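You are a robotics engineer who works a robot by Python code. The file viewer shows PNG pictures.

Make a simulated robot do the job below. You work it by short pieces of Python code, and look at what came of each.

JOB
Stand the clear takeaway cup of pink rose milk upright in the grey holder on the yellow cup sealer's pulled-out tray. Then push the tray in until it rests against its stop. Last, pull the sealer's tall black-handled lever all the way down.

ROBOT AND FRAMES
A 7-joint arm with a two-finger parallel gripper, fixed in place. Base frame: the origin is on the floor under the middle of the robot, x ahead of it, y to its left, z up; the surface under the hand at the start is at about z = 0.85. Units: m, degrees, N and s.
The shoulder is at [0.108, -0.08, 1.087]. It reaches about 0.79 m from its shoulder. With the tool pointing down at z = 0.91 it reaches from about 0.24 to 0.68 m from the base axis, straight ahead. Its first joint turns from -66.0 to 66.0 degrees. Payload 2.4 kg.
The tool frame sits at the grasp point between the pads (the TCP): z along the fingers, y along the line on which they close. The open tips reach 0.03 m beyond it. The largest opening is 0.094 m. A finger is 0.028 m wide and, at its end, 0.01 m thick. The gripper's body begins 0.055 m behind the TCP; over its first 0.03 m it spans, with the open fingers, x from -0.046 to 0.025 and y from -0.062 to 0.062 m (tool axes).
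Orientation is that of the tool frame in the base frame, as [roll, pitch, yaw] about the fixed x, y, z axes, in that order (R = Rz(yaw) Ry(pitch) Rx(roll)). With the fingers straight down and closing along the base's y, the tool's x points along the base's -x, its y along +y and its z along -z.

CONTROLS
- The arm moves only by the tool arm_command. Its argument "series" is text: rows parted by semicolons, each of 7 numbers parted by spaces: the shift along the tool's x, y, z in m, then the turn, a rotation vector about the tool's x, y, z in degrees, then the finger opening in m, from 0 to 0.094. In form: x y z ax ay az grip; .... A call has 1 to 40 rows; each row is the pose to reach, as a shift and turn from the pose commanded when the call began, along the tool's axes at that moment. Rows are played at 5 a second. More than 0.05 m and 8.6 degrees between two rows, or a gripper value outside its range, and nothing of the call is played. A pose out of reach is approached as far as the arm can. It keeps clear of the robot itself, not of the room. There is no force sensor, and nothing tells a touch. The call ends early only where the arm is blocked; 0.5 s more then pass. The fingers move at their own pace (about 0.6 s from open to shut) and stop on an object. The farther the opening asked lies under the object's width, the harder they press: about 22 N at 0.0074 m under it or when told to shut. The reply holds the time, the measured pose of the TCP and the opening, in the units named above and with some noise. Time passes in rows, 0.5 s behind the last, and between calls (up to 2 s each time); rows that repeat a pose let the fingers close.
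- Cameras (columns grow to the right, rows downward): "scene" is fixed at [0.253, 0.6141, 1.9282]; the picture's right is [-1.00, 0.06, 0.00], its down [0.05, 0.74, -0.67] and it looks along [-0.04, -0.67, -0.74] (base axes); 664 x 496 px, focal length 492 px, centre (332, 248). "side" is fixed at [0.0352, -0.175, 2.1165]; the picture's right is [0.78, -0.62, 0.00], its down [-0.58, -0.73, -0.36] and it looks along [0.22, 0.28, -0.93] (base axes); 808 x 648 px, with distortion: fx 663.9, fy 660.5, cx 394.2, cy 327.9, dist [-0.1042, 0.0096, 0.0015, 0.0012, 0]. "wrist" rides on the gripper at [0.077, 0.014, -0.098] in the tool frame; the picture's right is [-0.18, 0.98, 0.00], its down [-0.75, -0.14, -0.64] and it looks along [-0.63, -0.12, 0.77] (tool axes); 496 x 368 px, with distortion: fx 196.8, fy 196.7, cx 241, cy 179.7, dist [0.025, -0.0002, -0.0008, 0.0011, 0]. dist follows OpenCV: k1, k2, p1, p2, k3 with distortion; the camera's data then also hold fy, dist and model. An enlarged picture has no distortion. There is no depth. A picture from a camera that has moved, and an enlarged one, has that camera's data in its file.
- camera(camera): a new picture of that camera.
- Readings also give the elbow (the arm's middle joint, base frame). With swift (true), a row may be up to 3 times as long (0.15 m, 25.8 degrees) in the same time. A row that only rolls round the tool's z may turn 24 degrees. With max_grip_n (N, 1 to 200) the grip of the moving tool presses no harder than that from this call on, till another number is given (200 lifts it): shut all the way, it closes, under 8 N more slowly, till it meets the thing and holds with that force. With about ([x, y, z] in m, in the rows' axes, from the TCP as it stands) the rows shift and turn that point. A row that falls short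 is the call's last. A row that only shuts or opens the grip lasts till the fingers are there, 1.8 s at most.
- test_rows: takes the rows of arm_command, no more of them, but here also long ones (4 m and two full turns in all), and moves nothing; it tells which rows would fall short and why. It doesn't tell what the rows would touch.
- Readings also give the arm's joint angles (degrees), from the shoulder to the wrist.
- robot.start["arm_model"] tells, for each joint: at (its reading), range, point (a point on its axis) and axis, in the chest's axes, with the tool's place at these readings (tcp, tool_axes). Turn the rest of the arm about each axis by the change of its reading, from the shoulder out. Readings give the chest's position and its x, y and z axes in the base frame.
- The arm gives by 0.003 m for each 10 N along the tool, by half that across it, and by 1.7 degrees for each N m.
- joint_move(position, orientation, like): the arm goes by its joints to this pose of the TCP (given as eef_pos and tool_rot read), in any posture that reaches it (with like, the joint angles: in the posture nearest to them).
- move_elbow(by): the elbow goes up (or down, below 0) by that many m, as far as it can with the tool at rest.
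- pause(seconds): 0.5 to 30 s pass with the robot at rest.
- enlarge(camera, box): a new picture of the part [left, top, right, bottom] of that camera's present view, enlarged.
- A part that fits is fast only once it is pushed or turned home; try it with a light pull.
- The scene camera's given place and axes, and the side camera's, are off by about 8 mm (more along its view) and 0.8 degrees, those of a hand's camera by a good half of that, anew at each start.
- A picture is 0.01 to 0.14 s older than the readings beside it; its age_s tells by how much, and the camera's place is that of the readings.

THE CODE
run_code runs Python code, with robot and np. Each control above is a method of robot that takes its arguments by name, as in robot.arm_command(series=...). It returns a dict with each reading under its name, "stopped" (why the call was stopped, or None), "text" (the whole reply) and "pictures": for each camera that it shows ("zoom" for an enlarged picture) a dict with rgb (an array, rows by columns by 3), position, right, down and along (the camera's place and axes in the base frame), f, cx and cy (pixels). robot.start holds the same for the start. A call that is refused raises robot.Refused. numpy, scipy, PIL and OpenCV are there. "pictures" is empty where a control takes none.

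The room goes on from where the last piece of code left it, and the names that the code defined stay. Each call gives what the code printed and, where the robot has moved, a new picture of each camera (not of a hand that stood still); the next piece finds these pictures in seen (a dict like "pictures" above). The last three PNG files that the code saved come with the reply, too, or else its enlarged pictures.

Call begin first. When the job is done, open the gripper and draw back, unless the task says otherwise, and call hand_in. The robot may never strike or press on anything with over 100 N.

Request:
begin()

```text
The code runs in /workdir/runs/start0.
clock: 0.0
eef_pos: [0.4097, -0.1685, 1.2848]
tool_rot: [180.0, -0.1, -180.0]
finger_gap: 0.0939
joint angles: [36.6, -20.3, 5.9, 73.4, 0.0, 100.7, -16.4]
elbow: [0.161, -0.0947, 1.4039]
chest position: [0.0005, -0.0, 1.1196]
chest axes: [[1.0, 0.0, 0.0], [0.0, 1.0, 0.0], [0.0, 0.0, 1.0]]
at 0 s; pictures: scene, wrist, side
```

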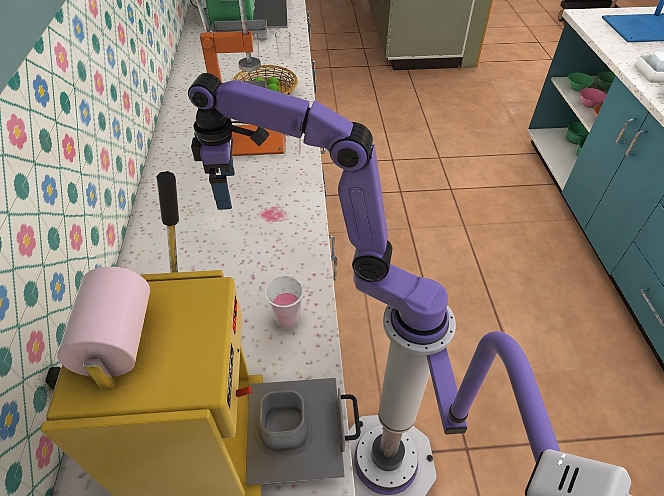

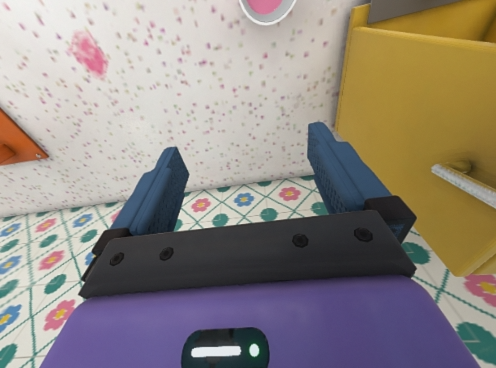

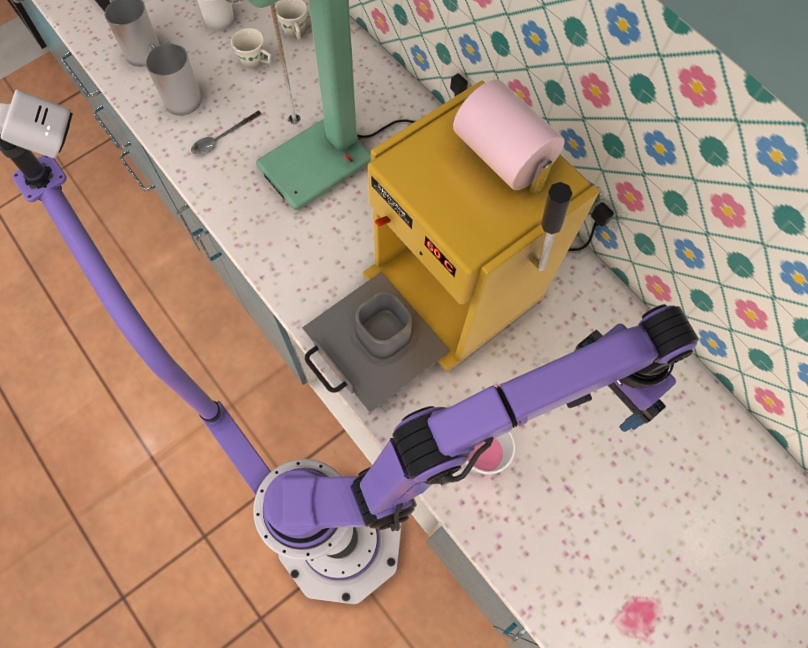

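```python
print(robot.start.keys())
for k,v in robot.start.items():
    if k not in ('pictures',): print(k, v)
for c,p in robot.start['pictures'].items():
    print(c,{k:v for k,v in p.items() if k!='rgb'})
r=robot.enlarge(camera='scene',box=[220,250,380,496])
r2=robot.enlarge(camera='side',box=[290,240,490,430])
r3=robot.enlarge(camera='side',box=[440,140,640,340])
print(r['text'])
```

```text
dict_keys(['stopped', 'text', 'clock', 'eef_pos', 'tool_rot', 'finger_gap', 'joint angles', 'elbow', 'chest position', 'chest axes', 'pictures', 'arm_model'])
stopped None
text clock: 0.0
eef_pos: [0.4097, -0.1685, 1.2848]
tool_rot: [180.0, -0.1, -180.0]
finger_gap: 0.0939
joint angles: [36.6, -20.3, 5.9, 73.4, 0.0, 100.7, -16.4]
elbow: [0.161, -0.0947, 1.4039]
chest position: [0.0005, -0.0, 1.1196]
chest axes: [[1.0, 0.0, 0.0], [0.0, 1.0, 0.0], [0.0, 0.0, 1.0]]
clock 0.0
eef_pos [0.4097, -0.1685, 1.2848]
tool_rot [180.0, -0.1, -180.0]
finger_gap 0.0939
joint angles [36.6, -20.3, 5.9, 73.4, 0.0, 100.7, -16.4]
elbow [0.161, -0.0947, 1.4039]
chest position [0.0005, -0.0, 1.1196]
chest axes [[1.0, 0.0, 0.0], [0.0, 1.0, 0.0], [0.0, 0.0, 1.0]]
arm_model {'at': [36.65, -20.29, 5.85, 73.43, -0.01, 100.71, -16.36], 'range': [[-64.0, 64.0], [-129.0, 129.0], [-84.0, 118.0], [2.0, 147.0], [-164.0, 164.0], [-115.0, 115.0], [-172.0, 172.0]], 'point': [[0.0, 0.0, -0.113], [0.1075, -0.08, -0.033], [0.1075, -0.08, 0.0], [0.1613, -0.0958, 0.287], [0.2377, -0.1182, 0.329], [0.41, -0.1688, 0.363], [0.41, -0.1688, 0.3]], 'axis': [[0.0, 0.0, -1.0], [0.0, 0.0, -1.0], [0.2816, 0.9595, 0.0], [0.2816, 0.9595, 0.0], [0.9428, -0.2767, 0.186], [0.2816, 0.9595, -0.0001], [0.0001, -0.0001, -1.0]], 'slides': [False, False, False, False, False, False, False], 'tcp': [0.41, -0.1688, 0.165], 'tool_axes': [[-1.0,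 0.0, -0.0001], [0.0, 1.0, -0.0001], [0.0001, -0.0001, -1.0]]}
scene {'position': array([0.253 , 0.6141, 1.9282]), 'right': array([-0.9981,  0.0611,  0.    ]), 'down': array([ 0.0452,  0.7374, -0.674 ]), 'along': array([-0.0412, -0.6727, -0.7388]), 'f': 492.0, 'cx': 332.0, 'cy': 248.0, 'age_s': 0.075}
wrist {'position': array([ 0.3339, -0.1554,  1.3822]), 'right': array([ 0.1833,  0.983 , -0.0012]), 'down': array([ 0.7534, -0.1398,  0.6425]), 'along': array([ 0.6315, -0.1187, -0.7663]), 'f': 196.8, 'cx': 241.0, 'cy': 179.7, 'fy': 196.7, 'dist': array([ 0.025 , -0.0002, -0.0008,  0.0011,  0.    ]), 'model': 'radial', 'age_s': 0.097}
side {'position': array([ 0.0352, -0.175 ,  2.1165]), 'right': array([ 0.7809, -0.6246,  0.    ]), 'down': array([-0.5838, -0.7299, -0.3557]), 'along': array([ 0.2222,  0.2778, -0.9346]), 'f': 663.9, 'cx': 394.2, 'cy': 327.9, 'fy': 660.5, 'dist': array([-0.1042,  0.0096,  0.0015,  0.0012,  0.    ]), 'model': 'radial', 'age_s': 0.104}
2.02 times; it has an f, cx and cy of its own
at 0 s; pictures: 002_zoom.png, 003_zoom.png, 004_zoom.png
```

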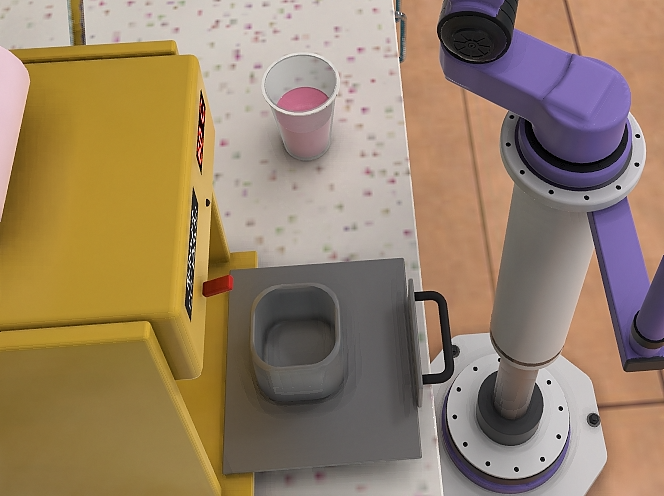

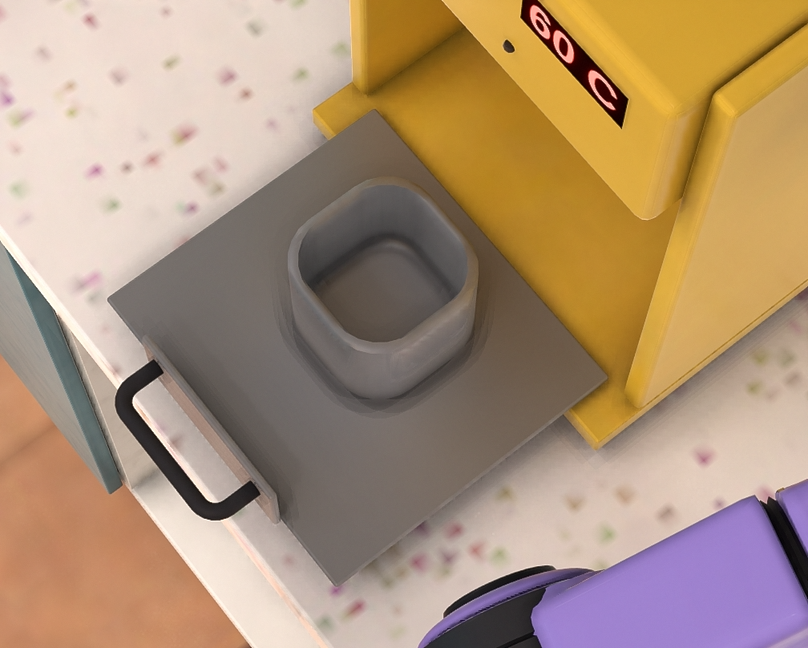

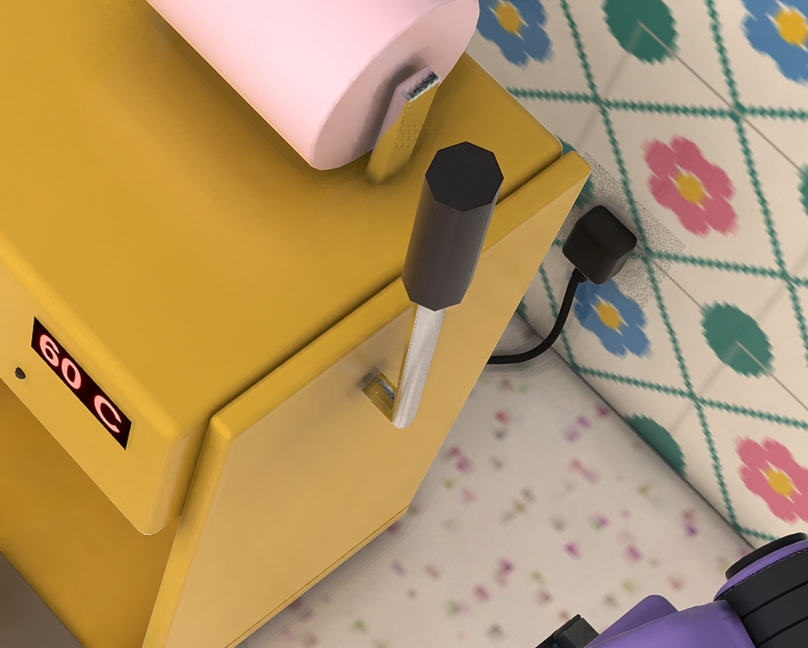

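```python
import cv2
from PIL import Image, ImageDraw
from scipy.spatial.transform import Rotation as Rot
def ray(p,uv):
    u,v=uv
    fy=p.get('fy',p['f'])
    if p.get('dist') is not None:
        K=np.array([[p['f'],0,p['cx']],[0,fy,p['cy']],[0,0,1]],float)
        x,y=cv2.undistortPoints(np.array([[[u,v]]],float),K,np.array(p['dist'],float))[0,0]
    else:
        x,y=(u-p['cx'])/p['f'],(v-p['cy'])/fy
    d=np.array(p['along'])+x*np.array(p['right'])+y*np.array(p['down'])
    return np.array(p['position'],float),d/np.linalg.norm(d)
def proj(p,X):
    X=np.atleast_2d(X)-np.array(p['position'])
    c=np.stack([X@p['right'],X@p['down'],X@p['along']],1)
    fy=p.get('fy',p['f'])
    K=np.array([[p['f'],0,p['cx']],[0,fy,p['cy']],[0,0,1]],float)
    d=np.array(p['dist'],float) if p.get('dist') is not None else np.zeros(5)
    return cv2.projectPoints(c,np.zeros(3),np.zeros(3),K,d)[0][:,0]
def tri(*obs):
    A=np.zeros((3,3));b=np.zeros(3);rs=[]
    for p,uv in obs:
        o,d=ray(p,uv);M=np.eye(3)-np.outer(d,d);A+=M;b+=M@o;rs.append((o,M))
    X=np.linalg.solve(A,b)
    return X.round(4),[round(float(np.linalg.norm(M@(X-o))),4) for o,M in rs]
def onz(p,uv,z):
    o,d=ray(p,uv);return (o+d*(z-o[2])/d[2]).round(4)
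S0=robot.start['pictures']
A=r['pictures']['zoom'];B=r2['pictures']['zoom'];C=r3['pictures']['zoom']
print({k:v for k,v in A.items() if k!='rgb'})
print('tray corners')
print(tri((A,(404,258)),(B,(337,585))))
print(tri((A,(421,458)),(B,(108,299))))
print(tri((A,(223,473)),(B,(375,110))))
print(tri((A,(230,269)),(B,(607,378))))
print('holder top',tri((A,(295,326)),(B,(383,263))))
print('handle',tri((A,(444,297)),(B,(213,515))),tri((A,(448,378)),(B,(121,396))))
print('lever top',tri((S0['scene'],(165,177)),(C,(464,176))))
print('cup rim',tri((S0['scene'],(284.5,291)),(S0['side'],(490,451))), tri((S0['scene'],(284.5,291)),(S0['wrist'],(267,0))))
print('stain',tri((S0['scene'],(272,214)),(S0['side'],(638,617)),(S0['wrist'],(89,53))))
r4=robot.enlarge(camera='scene',box=[130,150,270,290])
r5=robot.enlarge(camera='scene',box=[240,265,330,345])
r6=robot.enlarge(camera='side',box=[440,400,550,500])
```

```text
{'position': array([0.253 , 0.6141, 1.9282]), 'right': array([-0.9981,  0.0611,  0.    ]), 'down': array([ 0.0452,  0.7374, -0.674 ]), 'along': array([-0.0412, -0.6727, -0.7388]), 'f': 992.0, 'cx': 396.5, 'cy': -4.0, 'age_s': 0.075}
tray corners
(array([0.1979, 0.0806, 0.8969]), [0.0141, 0.0141])
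(array([0.1966, 0.2969, 0.8996]), [0.013, 0.013])
(array([0.3924, 0.2979, 0.8971]), [0.0112, 0.0112])
(array([0.3946, 0.0811, 0.8941]), [0.0137, 0.0137])
holder top (array([0.316 , 0.1901, 0.9794]), [0.0121, 0.0121])
handle (array([0.1622, 0.1462, 0.9325]), [0.0117, 0.0117]) (array([0.1647, 0.2326, 0.9323]), [0.0133, 0.0133])
lever top (array([0.458 , 0.0331, 1.4577]), [0.0078, 0.0078])
cup rim (array([ 0.3095, -0.1195,  0.9688]), [0.015, 0.015]) (array([ 0.3259, -0.1159,  0.9797]), [0.0026, 0.0026])
stain (array([ 0.3482, -0.5099,  0.8536]), [0.0254, 0.0191, 0.0068])
at 0 s; pictures: 005_zoom.png, 006_zoom.png, 007_zoom.png
```

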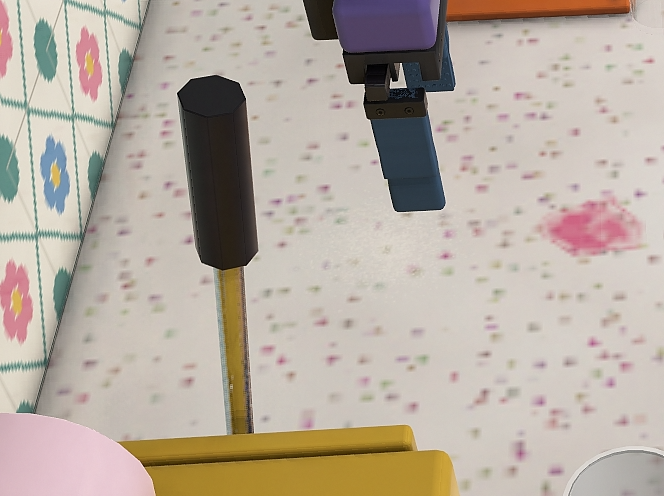

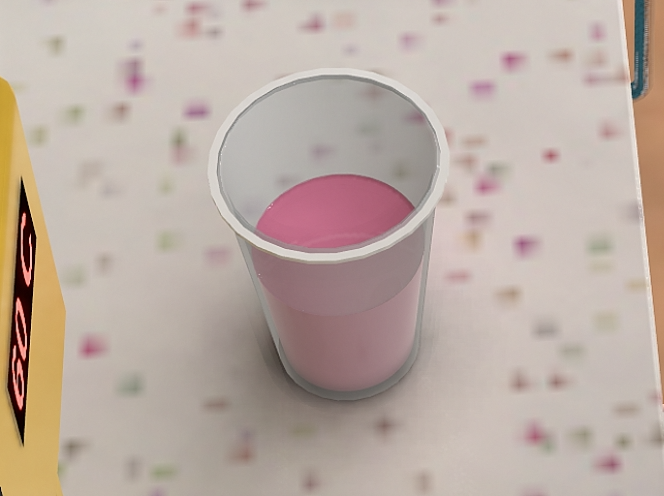

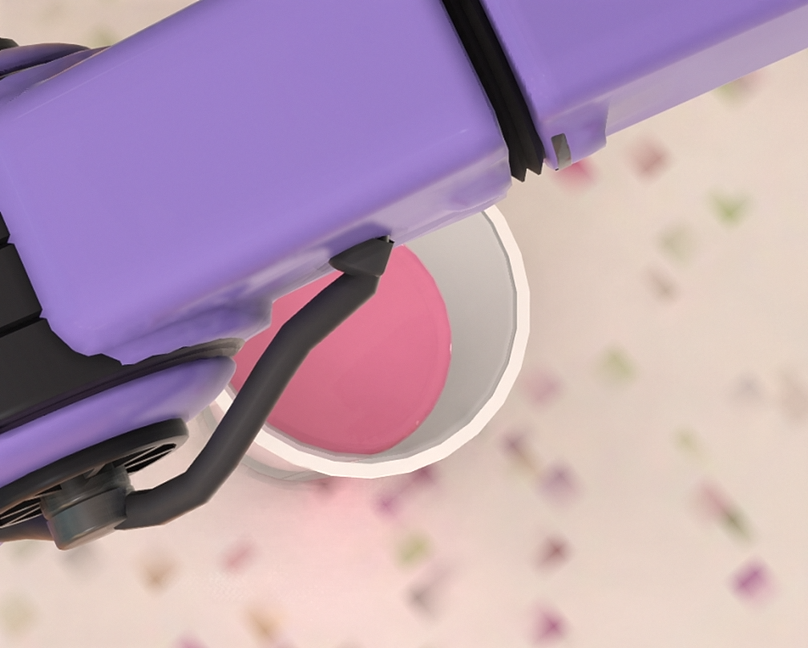

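```python
from scipy.optimize import least_squares
AM=robot.start['arm_model'];CH=np.array([0.0005,0,1.1196])
q0=np.array(AM['at']);RNG=np.array(AM['range'])
PT=np.array(AM['point'])+CH;AX=np.array(AM['axis']);AX=AX/np.linalg.norm(AX,axis=1)[:,None]
TCP0=np.array(AM['tcp'])+CH;R0=np.array(AM['tool_axes']).T
R0=Rot.from_matrix(R0).as_matrix()
def fk(q,full=False):
    R=np.eye(3);t=np.zeros(3);pts=[]
    for i in range(7):
        pts.append(R@PT[i]+t)
        Ri=Rot.from_rotvec(AX[i]*np.radians(q[i]-q0[i])).as_matrix()
        t=R@(PT[i]-Ri@PT[i])+t;R=R@Ri
    if full: return R@TCP0+t,R@R0,np.array(pts)
    return R@TCP0+t,R@R0
def ik(p,R,qi,w=1e-4,fix1=None):
    def f(q):
        pp,RR=fk(q)
        e=[(pp-p)*10,Rot.from_matrix(RR@R.T).as_rotvec(),w*np.radians(q-qi)]
        if fix1 is not None: e.append([np.radians(q[0]-fix1)])
        return np.concatenate(e)
    s=least_squares(f,np.clip(qi,RNG[:,0]+.1,RNG[:,1]-.1),bounds=(RNG[:,0],RNG[:,1]))
    return s.x,np.linalg.norm(f(s.x)[:6])
def toolR(az,down,camup=True):
    # tool z has azimuth az, is tilted 'down' deg below horizontal; tool x up if camup
    a,d=np.radians(az),np.radians(down)
    z=np.array([np.cos(a)*np.cos(d),np.sin(a)*np.cos(d),-np.sin(d)])
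    x=np.array([np.cos(a)*np.sin(d),np.sin(a)*np.sin(d),np.cos(d)])
    if not camup: x=-x
    return np.stack([x,np.cross(z,x),z],1)
def rpy(R): return Rot.from_matrix(R).as_euler('xyz',degrees=True)
def Rof(e): return Rot.from_euler('xyz',e,degrees=True).as_matrix()
rng=np.random.default_rng(0)
def sols(p,R,n=12):
    out=[]
    for i in range(n):
        qi=rng.uniform(RNG[:,0],RNG[:,1])*0.7; qi[3]=100
        q,e=ik(np.array(p),R,qi)
        if e<2e-3: out.append((np.min(np.minimum(q-RNG[:,0],RNG[:,1]-q)),q))
    out.sort(key=lambda a:-a[0]);return out
np.set_printoptions(precision=4,suppress=True,linewidth=160)
import time
t=time.time()
for az in (30,60,90):
  for dn in (0,20,40):
    for nm,p in (('cup',[0.32,-0.118,0.955]),('hold',[0.316,0.19,1.005])):
        s=sols(p,toolR(az,dn),6)
        print(az,dn,nm,len(s),(round(s[0][0]),s[0][1].round(0)) if s else '')
print(time.time()-t)
```

```text
30 0 cup 2 (23, array([-21., 106.,  64., 123.,  65.,  87.,  -6.]))
30 0 hold 3 (0, array([  39., -116.,   55.,  147., -131.,  105.,   16.]))
30 20 cup 2 (15, array([-19., 102.,  49., 132.,  68.,  70.,  -1.]))
30 20 hold 2 (0, array([  48., -119.,   35.,  147., -139.,   72.,    1.]))
30 40 cup 3 (10, array([ -41.,  114.,   37.,  127., -114.,  -55., -162.]))
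30 40 hold 5 (0, array([  38., -106.,   19.,  147., -132.,   40.,  -14.]))
60 0 cup 3 (23, array([ -5.,  79.,  64., 113.,  46.,  92.,   2.]))
60 0 hold 3 (0, array([-60.,  94.,  55., 147.,  87.,  89., -22.]))
60 20 cup 2 (16, array([ 15.,  53.,  49., 131.,  52.,  70.,  -0.]))
60 20 hold 2 (1, array([  60., -103.,   35.,  145.,  163.,   71.,   -0.]))
60 40 cup 6 (22, array([-14.,  82.,  38., 125.,  43.,  61.,  15.]))
60 40 hold 4 (0, array([  58., -103.,   22.,  140.,  -20.,  -33., -172.]))
90 0 cup 5 (21, array([ 24.,  28.,  65., 110.,  37.,  94.,   3.]))
90 0 hold 1 (3, array([-15.,  28.,  54., 144.,  78.,  86., -18.]))
90 20 cup 5 (32, array([  8.,  49.,  53., 113.,  31.,  83.,   8.]))
90 20 hold 4 (0, array([ 26., -45.,  35., 147., 109.,  71.,  -2.]))
90 40 cup 5 (25, array([  6.,  48.,  39., 122.,  30.,  66.,  12.]))
90 40 hold 6 (7, array([ 38., -67.,  22., 140., 104.,  43.,  23.]))
102.0447096824646
at 0 s; pictures: none, as the robot has not moved
```

```python
KK=[np.array([[0,-a[2],a[1]],[a[2],0,-a[0]],[-a[1],a[0],0]]) for a in AX];KK2=[k@k for k in KK];I3=np.eye(3)
def fkj(q):
    R=I3;t=np.zeros(3);pts=np.zeros((7,3));axs=np.zeros((7,3));a=np.radians(q-q0);s=np.sin(a);c=np.cos(a)
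    for i in range(7):
        pts[i]=R@PT[i]+t;axs[i]=R@AX[i]
        Ri=I3+s[i]*KK[i]+(1-c[i])*KK2[i]
        t=R@(PT[i]-Ri@PT[i])+t;R=R@Ri
    return R@TCP0+t,R@R0,pts,axs
def ik(p,R,qi,n=80,center=0.0):
    q=np.clip(np.array(qi,float),RNG[:,0],RNG[:,1]);mid=RNG.mean(1);hw=(RNG[:,1]-RNG[:,0])/2
    for it in range(n):
        pp,RR,pts,axs=fkj(q)
        e=np.concatenate([(p-pp)*4,cv2.Rodrigues(R@RR.T)[0][:,0]])
        en=np.linalg.norm(e)
        if en<1e-4 and (center==0 or it>n-20): break
        J=np.vstack([4*np.cross(axs,pp-pts).T,axs.T])
        if en>0.5:e=e*0.5/en
        Ji=J.T@np.linalg.inv(J@J.T+1e-4*np.eye(6))
        dq=Ji@e
        if center and it<n-20:
            g=-((q-mid)/hw)**7*center
            dq+=(np.eye(7)-Ji@J)@g
        m=np.abs(dq).max()
        if m>0.4:dq*=0.4/m
        q=np.clip(q+np.degrees(dq),RNG[:,0],RNG[:,1])
    return q,en
def marg(q): return np.min(np.minimum(q-RNG[:,0],RNG[:,1]-q))
def sols(p,R,n=8):
    out=[]
    for i in range(n):
        qi=rng.uniform(RNG[:,0],RNG[:,1])*0.7; qi[3]=100
        q,e=ik(np.array(p),R,qi,center=0.3)
        if e<2e-3: out.append((marg(q),q))
    out.sort(key=lambda a:-a[0]);return out
ST={'p':np.array(robot.start['eef_pos']),'R':Rof([180,0,180]),'g':0.094,'last':robot.start}
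def rows_to(wps,step=0.02,astep=5,grip=None,hold=1,ease=True):
    p0,Rc=ST['p'],ST['R'];g=ST['g'] if grip is None else grip
    rows=[];pp,RR=p0,Rc
    for (p,R) in wps:
        p=np.array(p,float);R=RR if R is None else R
        rv=Rot.from_matrix(RR.T@R).as_rotvec()
        n=max(np.linalg.norm(p-pp)/step,np.degrees(np.linalg.norm(rv))/astep)
        if ease and len(wps)==1: n*=1.57
        n=max(1,int(np.ceil(n)))
        for i in range(1,n+1):
            s=i/n
            if ease and len(wps)==1: s=(1-np.cos(np.pi*s))/2
            pi=pp+(p-pp)*s;Ri=RR@Rot.from_rotvec(rv*s).as_matrix()
            rows.append((pi,Ri,g))
        pp,RR=p,R
    rows+= [rows[-1]]*hold
    return rows
def ser(rows):
    p0,Rc=ST['p'],ST['R']
    return '; '.join(' '.join('%.5f'%v for v in [*(Rc.T@(p-p0)),*Rot.from_matrix(Rc.T@R).as_rotvec(degrees=True),g]) for p,R,g in rows)
def show(r):
    print('pos',r['eef_pos'],'rot',r['tool_rot'],'gap',r['finger_gap'],'q',r['joint angles'],'elbow',r['elbow'],'stopped',r['stopped'],'t',r['clock'])
def play(rows,quiet=False,**kw):
    for i in range(0,len(rows),40):
        ch=rows[i:i+40]
        r=robot.arm_command(series=ser(ch),**kw)
        ST['last']=r;ST['g']=ch[-1][2]
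        if r['stopped']:
            ST['p']=np.array(r['eef_pos']);ST['R']=Rof(r['tool_rot']);print(r['text']);return r
        ST['p'],ST['R']=ch[-1][0],ch[-1][1]
    if not quiet:
        show(r);print('   err',(np.array(r['eef_pos'])-ST['p']).round(4),Rot.from_matrix(Rof(r['tool_rot'])@ST['R'].T).as_rotvec(degrees=True).round(1))
    return r
def go(p,R=None,step=0.03,astep=7,grip=None,hold=1,**kw):
    return play(rows_to([(p,R)],step,astep,grip,hold),**kw)
def test(wps,step=0.04,astep=8):
    rows=[(np.array(p,float),R,ST['g']) for p,R in wps]
    print(robot.test_rows(series=ser(rows))['text'])
LOG=[]
def snap(name,zoom=True,size=110):
    d={'name':name}
    r=robot.camera(camera='wrist');d['wrist']=r['pictures']['wrist']
    L=r if 'eef_pos' in r else ST['last']
    d['p']=np.array(L['eef_pos']);d['R']=Rof(L['tool_rot']);d['gap']=L['finger_gap']
    if zoom:
        for c,(W,H) in (('scene',(664,496)),('side',(808,648))):
            u,v=proj(S0[c],d['p'])[0];w=size*W/664;h=w*H/W
            l=int(np.clip(u-w/2,0,W-w));t=int(np.clip(v-h/2,0,H-h))
            d[c]=robot.enlarge(camera=c,box=[l,t,int(l+w),int(t+h)])['pictures']['zoom']
    LOG.append(d);return d
def save(ims,fn):
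    H=max(i.shape[0] for i in ims)
    Image.fromarray(np.hstack([np.pad(i,((0,H-i.shape[0]),(0,0),(0,0))) for i in ims])).save(fn)
r=go(ST['p'],grip=0.0,hold=5)
d=snap('c0')
print(proj(d['scene'],d['p']+d['R'][:,2]*0.03),proj(d['side'],d['p']+d['R'][:,2]*0.03))
```

```text
pos [0.4097, -0.1686, 1.2848] rot [180.0, -0.1, -180.0] gap 0.0002 q [36.7, -20.3, 5.8, 73.4, 0.0, 100.7, -16.4] elbow [0.161, -0.0947, 1.4039] stopped None t 2.1
   err [ 0.     -0.0001  0.    ] [-0.   0.1  0. ]
[[345.8204 319.338 ]] [[365.5833 359.9588]]
at 2 s; pictures: scene, wrist, side, 010_zoom.png, 011_zoom.png
```

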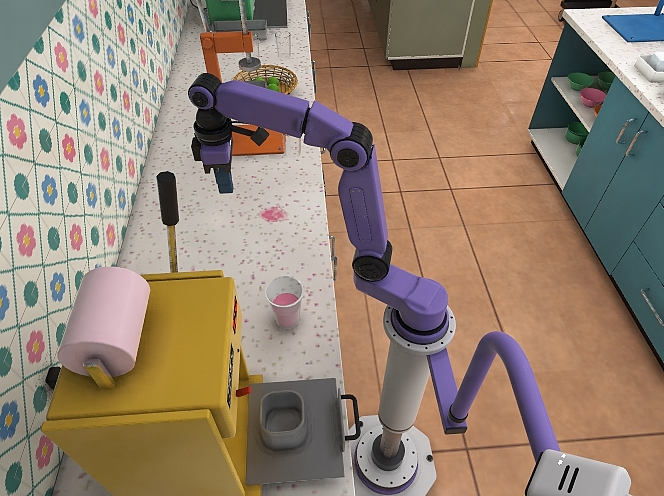

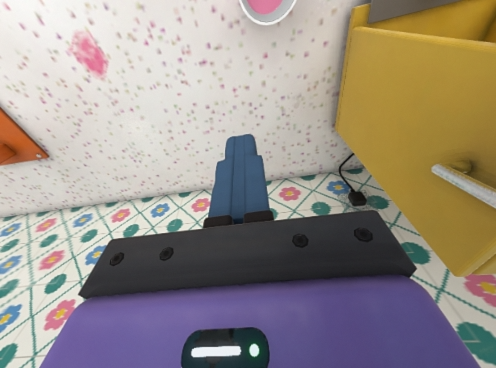

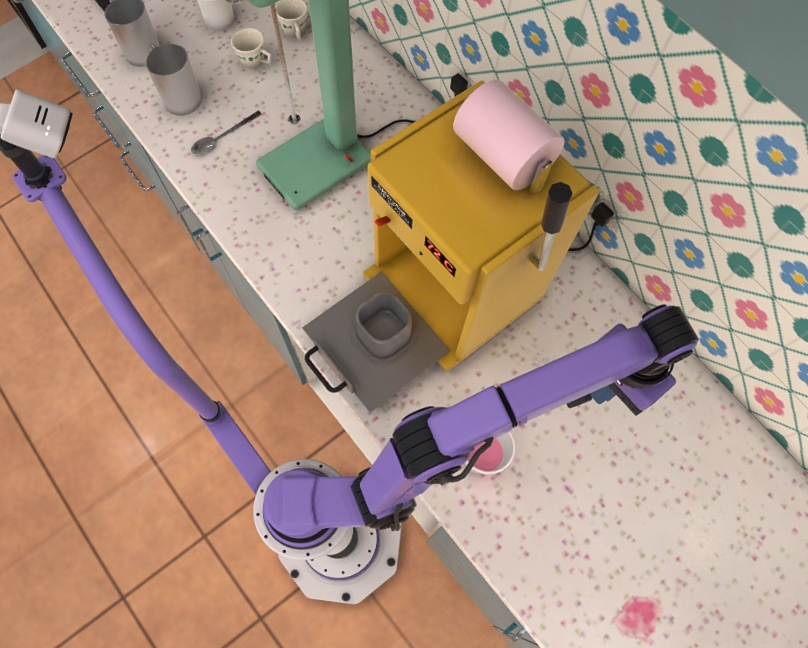

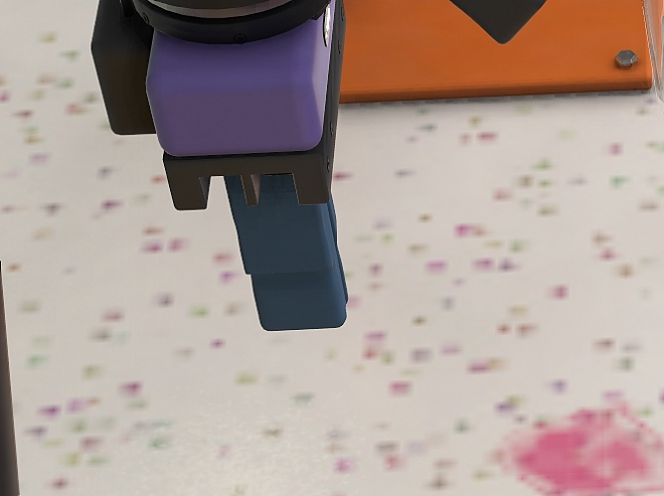

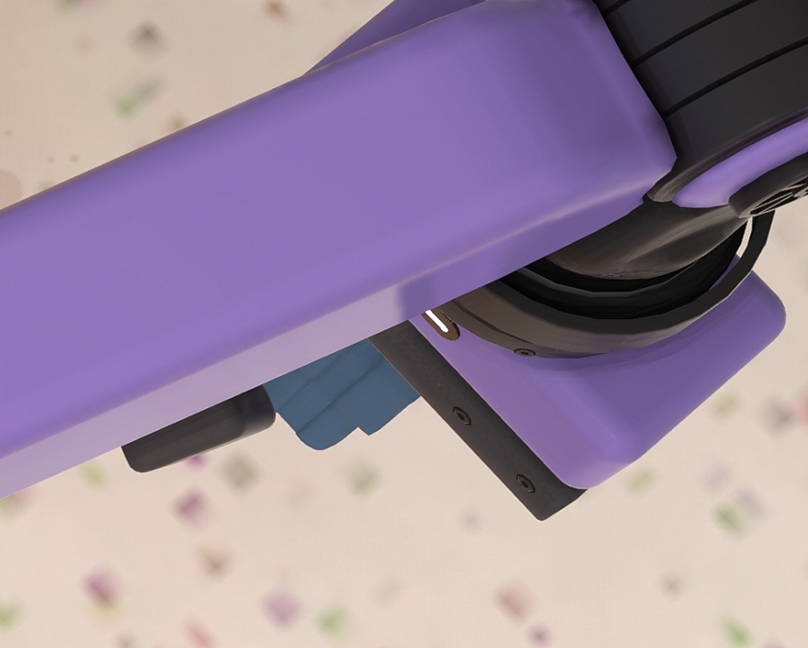

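```python
test([([0.38,-0.28,1.25],toolR(90,90)),([0.36,-0.28,1.15],toolR(90,35))])
r=go([0.38,-0.28,1.25],toolR(90,90))
```

```text
every row is in reach
pos [0.38, -0.28, 1.2511] rot [179.9, 0.1, 90.0] gap 0.0002 q [35.3, 1.4, 9.0, 77.2, -0.1, 93.7, 53.3] elbow [0.1664, -0.12, 1.4039] stopped None t 6.8
   err [0.     0.     0.0011] [-0.1 -0.1  0. ]
at 7 s; pictures: scene, wrist, side
```

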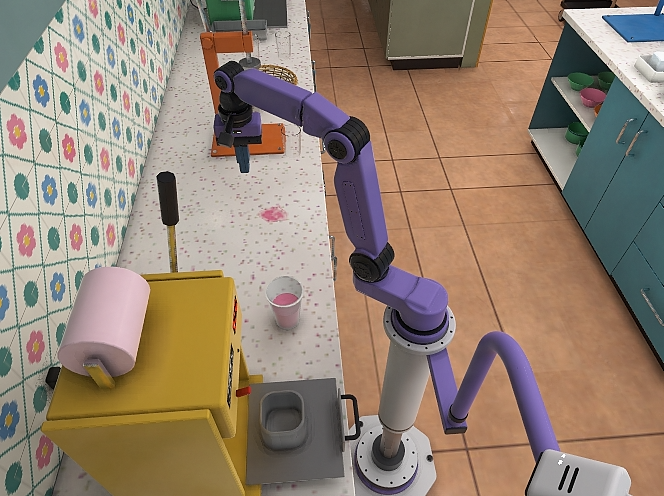

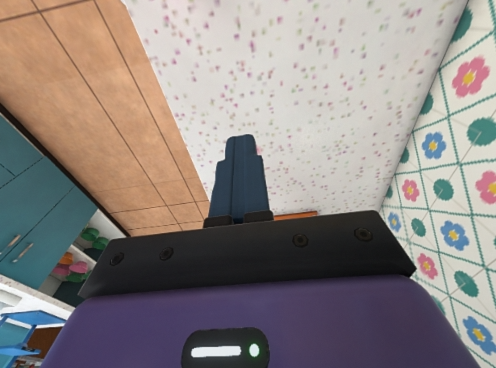

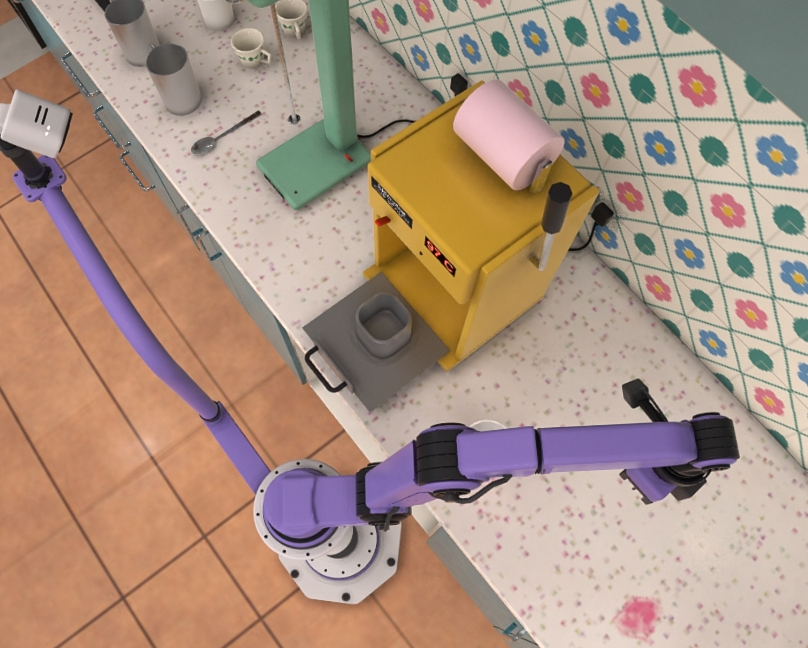

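```python
r=go([0.36,-0.28,1.15],toolR(90,20),hold=3)
d=snap('c1')
print(proj(d['scene'],d['p']+d['R'][:,2]*0.03),proj(d['side'],d['p']+d['R'][:,2]*0.03))
```

```text
pos [0.3614, -0.2803, 1.1573] rot [179.9, -64.9, 89.9] gap 0.0002 q [62.0, -13.1, 37.6, 78.1, 41.3, 115.4, 41.0] elbow [0.1946, -0.2669, 1.3339] stopped None t 10.1
   err [ 0.0014 -0.0003  0.0073] [-5.1 -0.  -0.2]
[[334.8284 325.1183]] [[307.0565 244.4596]]
at 10 s; pictures: scene, wrist, side, 018_zoom.png, 019_zoom.png
```

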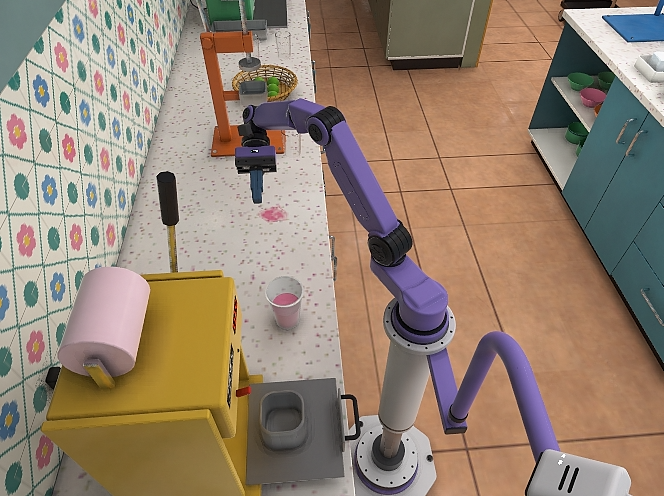

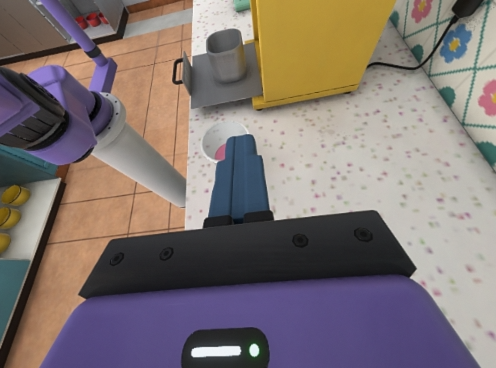

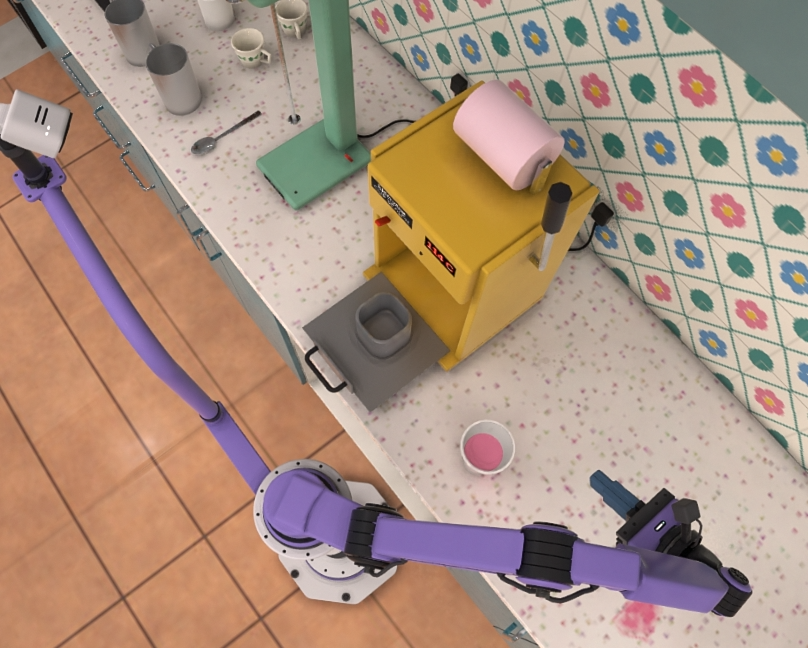

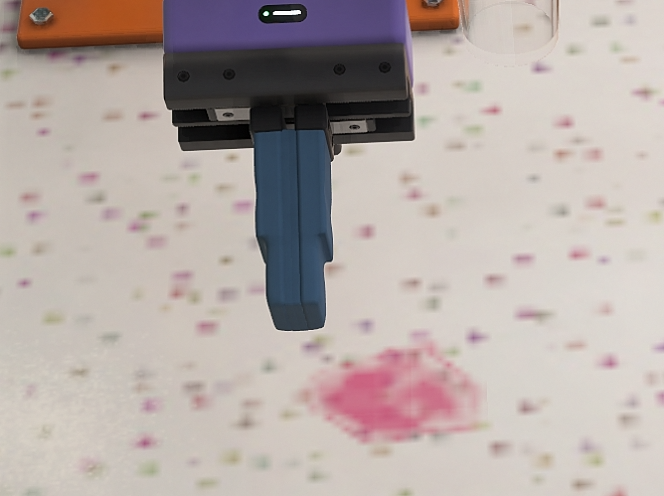

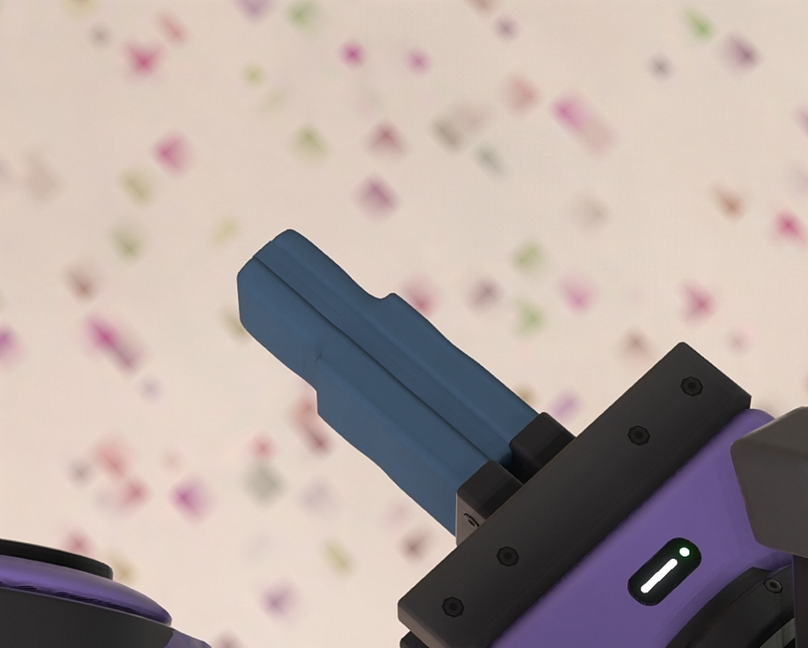

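```python
def wz(box): return robot.enlarge(camera='wrist',box=box)['pictures']['zoom']
d['wz']=wz([160,10,320,130])
SZ=robot.enlarge(camera='side',box=[440,410,540,490])['pictures']['zoom']
test([([0.30,-0.05,1.12],toolR(90,25))])
r=go([0.30,-0.05,1.12],toolR(90,25),hold=3)
d=snap('c2')
save([LOG[1]['wz']['rgb'],SZ['rgb']],'a.png')
save([d['scene']['rgb']],'b.png');save([d['side']['rgb']],'c.png')
```

```text
every row is in reach
pos [0.2998, -0.0531, 1.1074] rot [179.7, -60.1, 89.9] gap 0.0002 q [44.2, -11.3, 7.1, 136.6, 47.4, 82.8, 30.1] elbow [0.1504, -0.1269, 1.4039] stopped None t 13.4
   err [-0.0002 -0.0031 -0.0126] [-4.9 -0.1 -0.4]
at 13 s; pictures: scene, wrist, side, a.png, b.png, c.png
```

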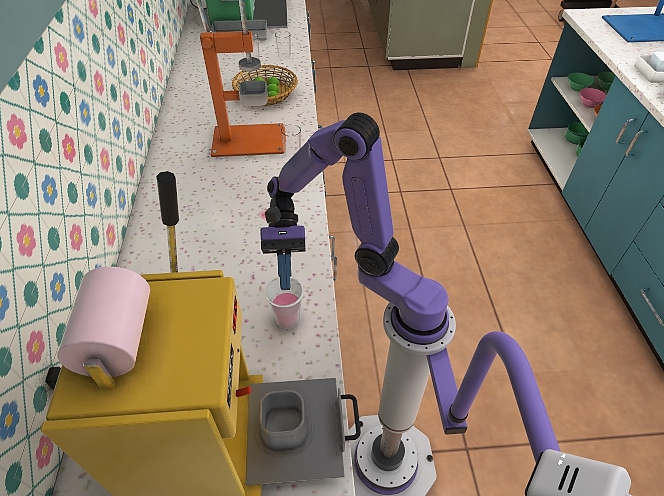

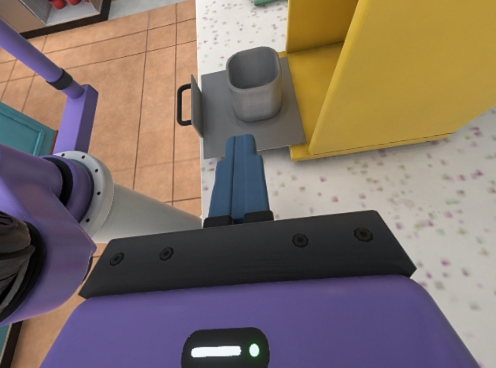

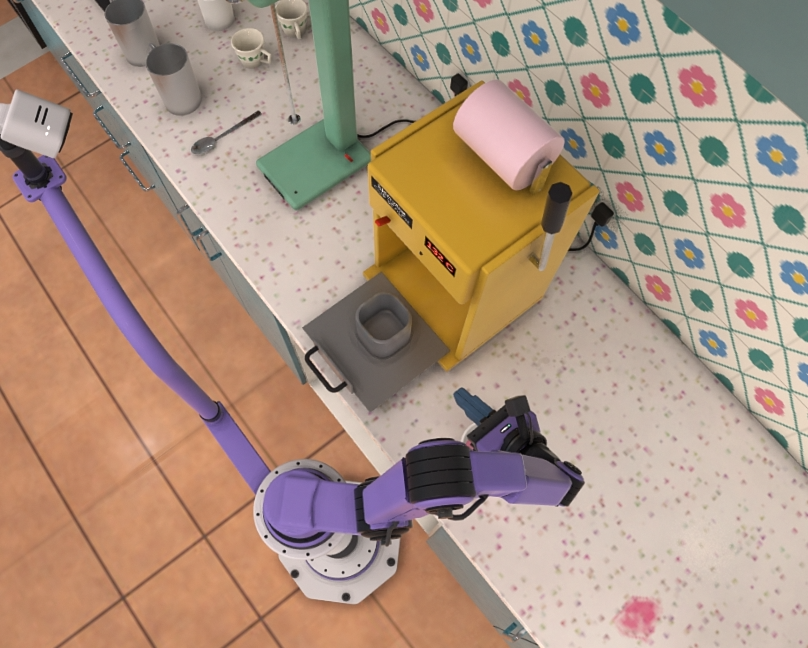

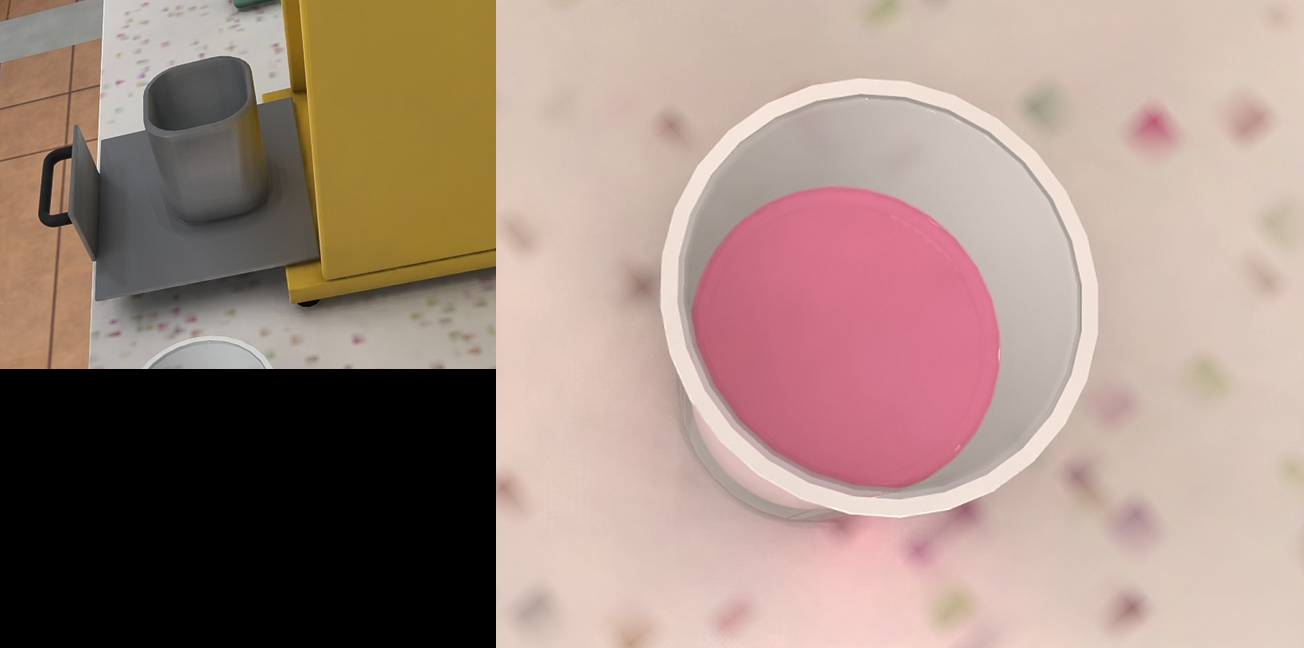

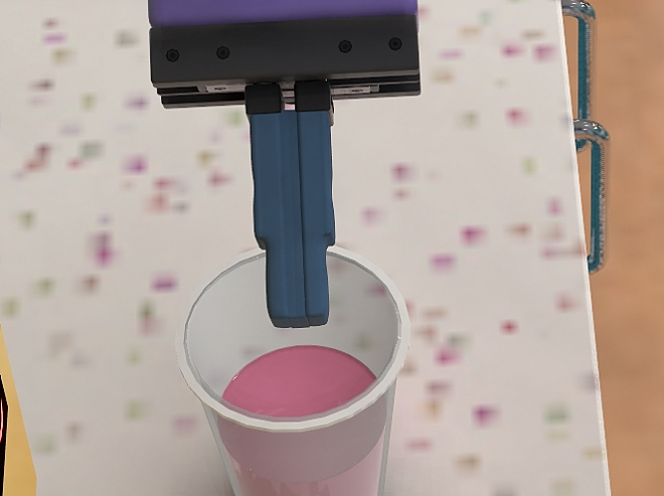

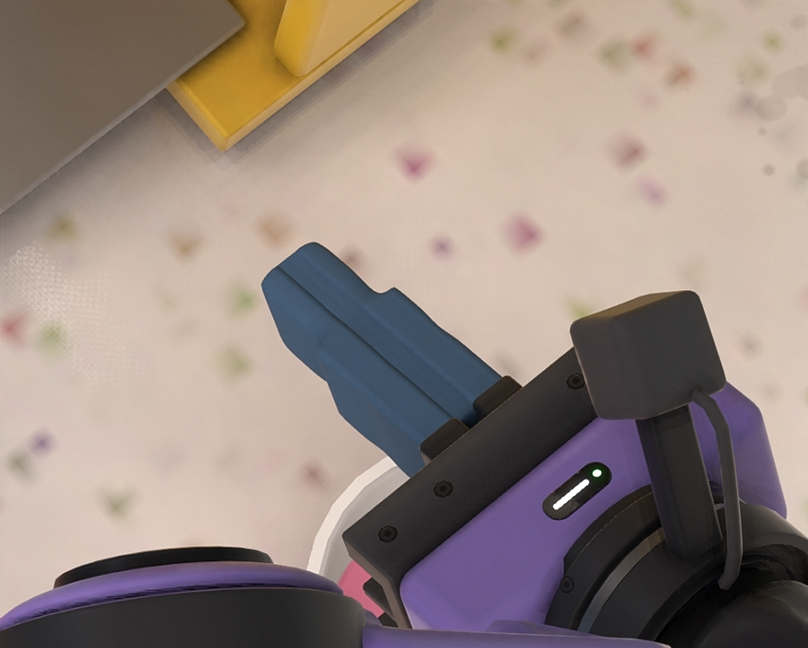

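```python
def sync(r=None):
    r=r or ST['last'];ST['p']=np.array(r['eef_pos']);ST['R']=Rof(r['tool_rot'])
sync()
d['wz']=wz([160,30,340,170])
test([([0.29,0.10,1.10],toolR(90,35))])
r=go([0.29,0.10,1.10],toolR(90,35),hold=3)
d=snap('c3')
save([LOG[2]['wz']['rgb']],'a.png')
save([d['scene']['rgb']],'b.png');save([d['side']['rgb']],'c.png')
```

```text
every row is in reach
pos [0.2905, 0.0992, 1.0993] rot [179.9, -54.6, 90.7] gap 0.0002 q [37.8, -44.2, -4.4, 147.3, 70.8, 59.1, 44.2] elbow [0.1127, -0.0831, 1.4125] stopped None t 16.0
   err [ 0.0005 -0.0008 -0.0007] [-0.4 -0.1  0.6]
at 16 s; pictures: scene, wrist, side, a.png, b.png, c.png
```

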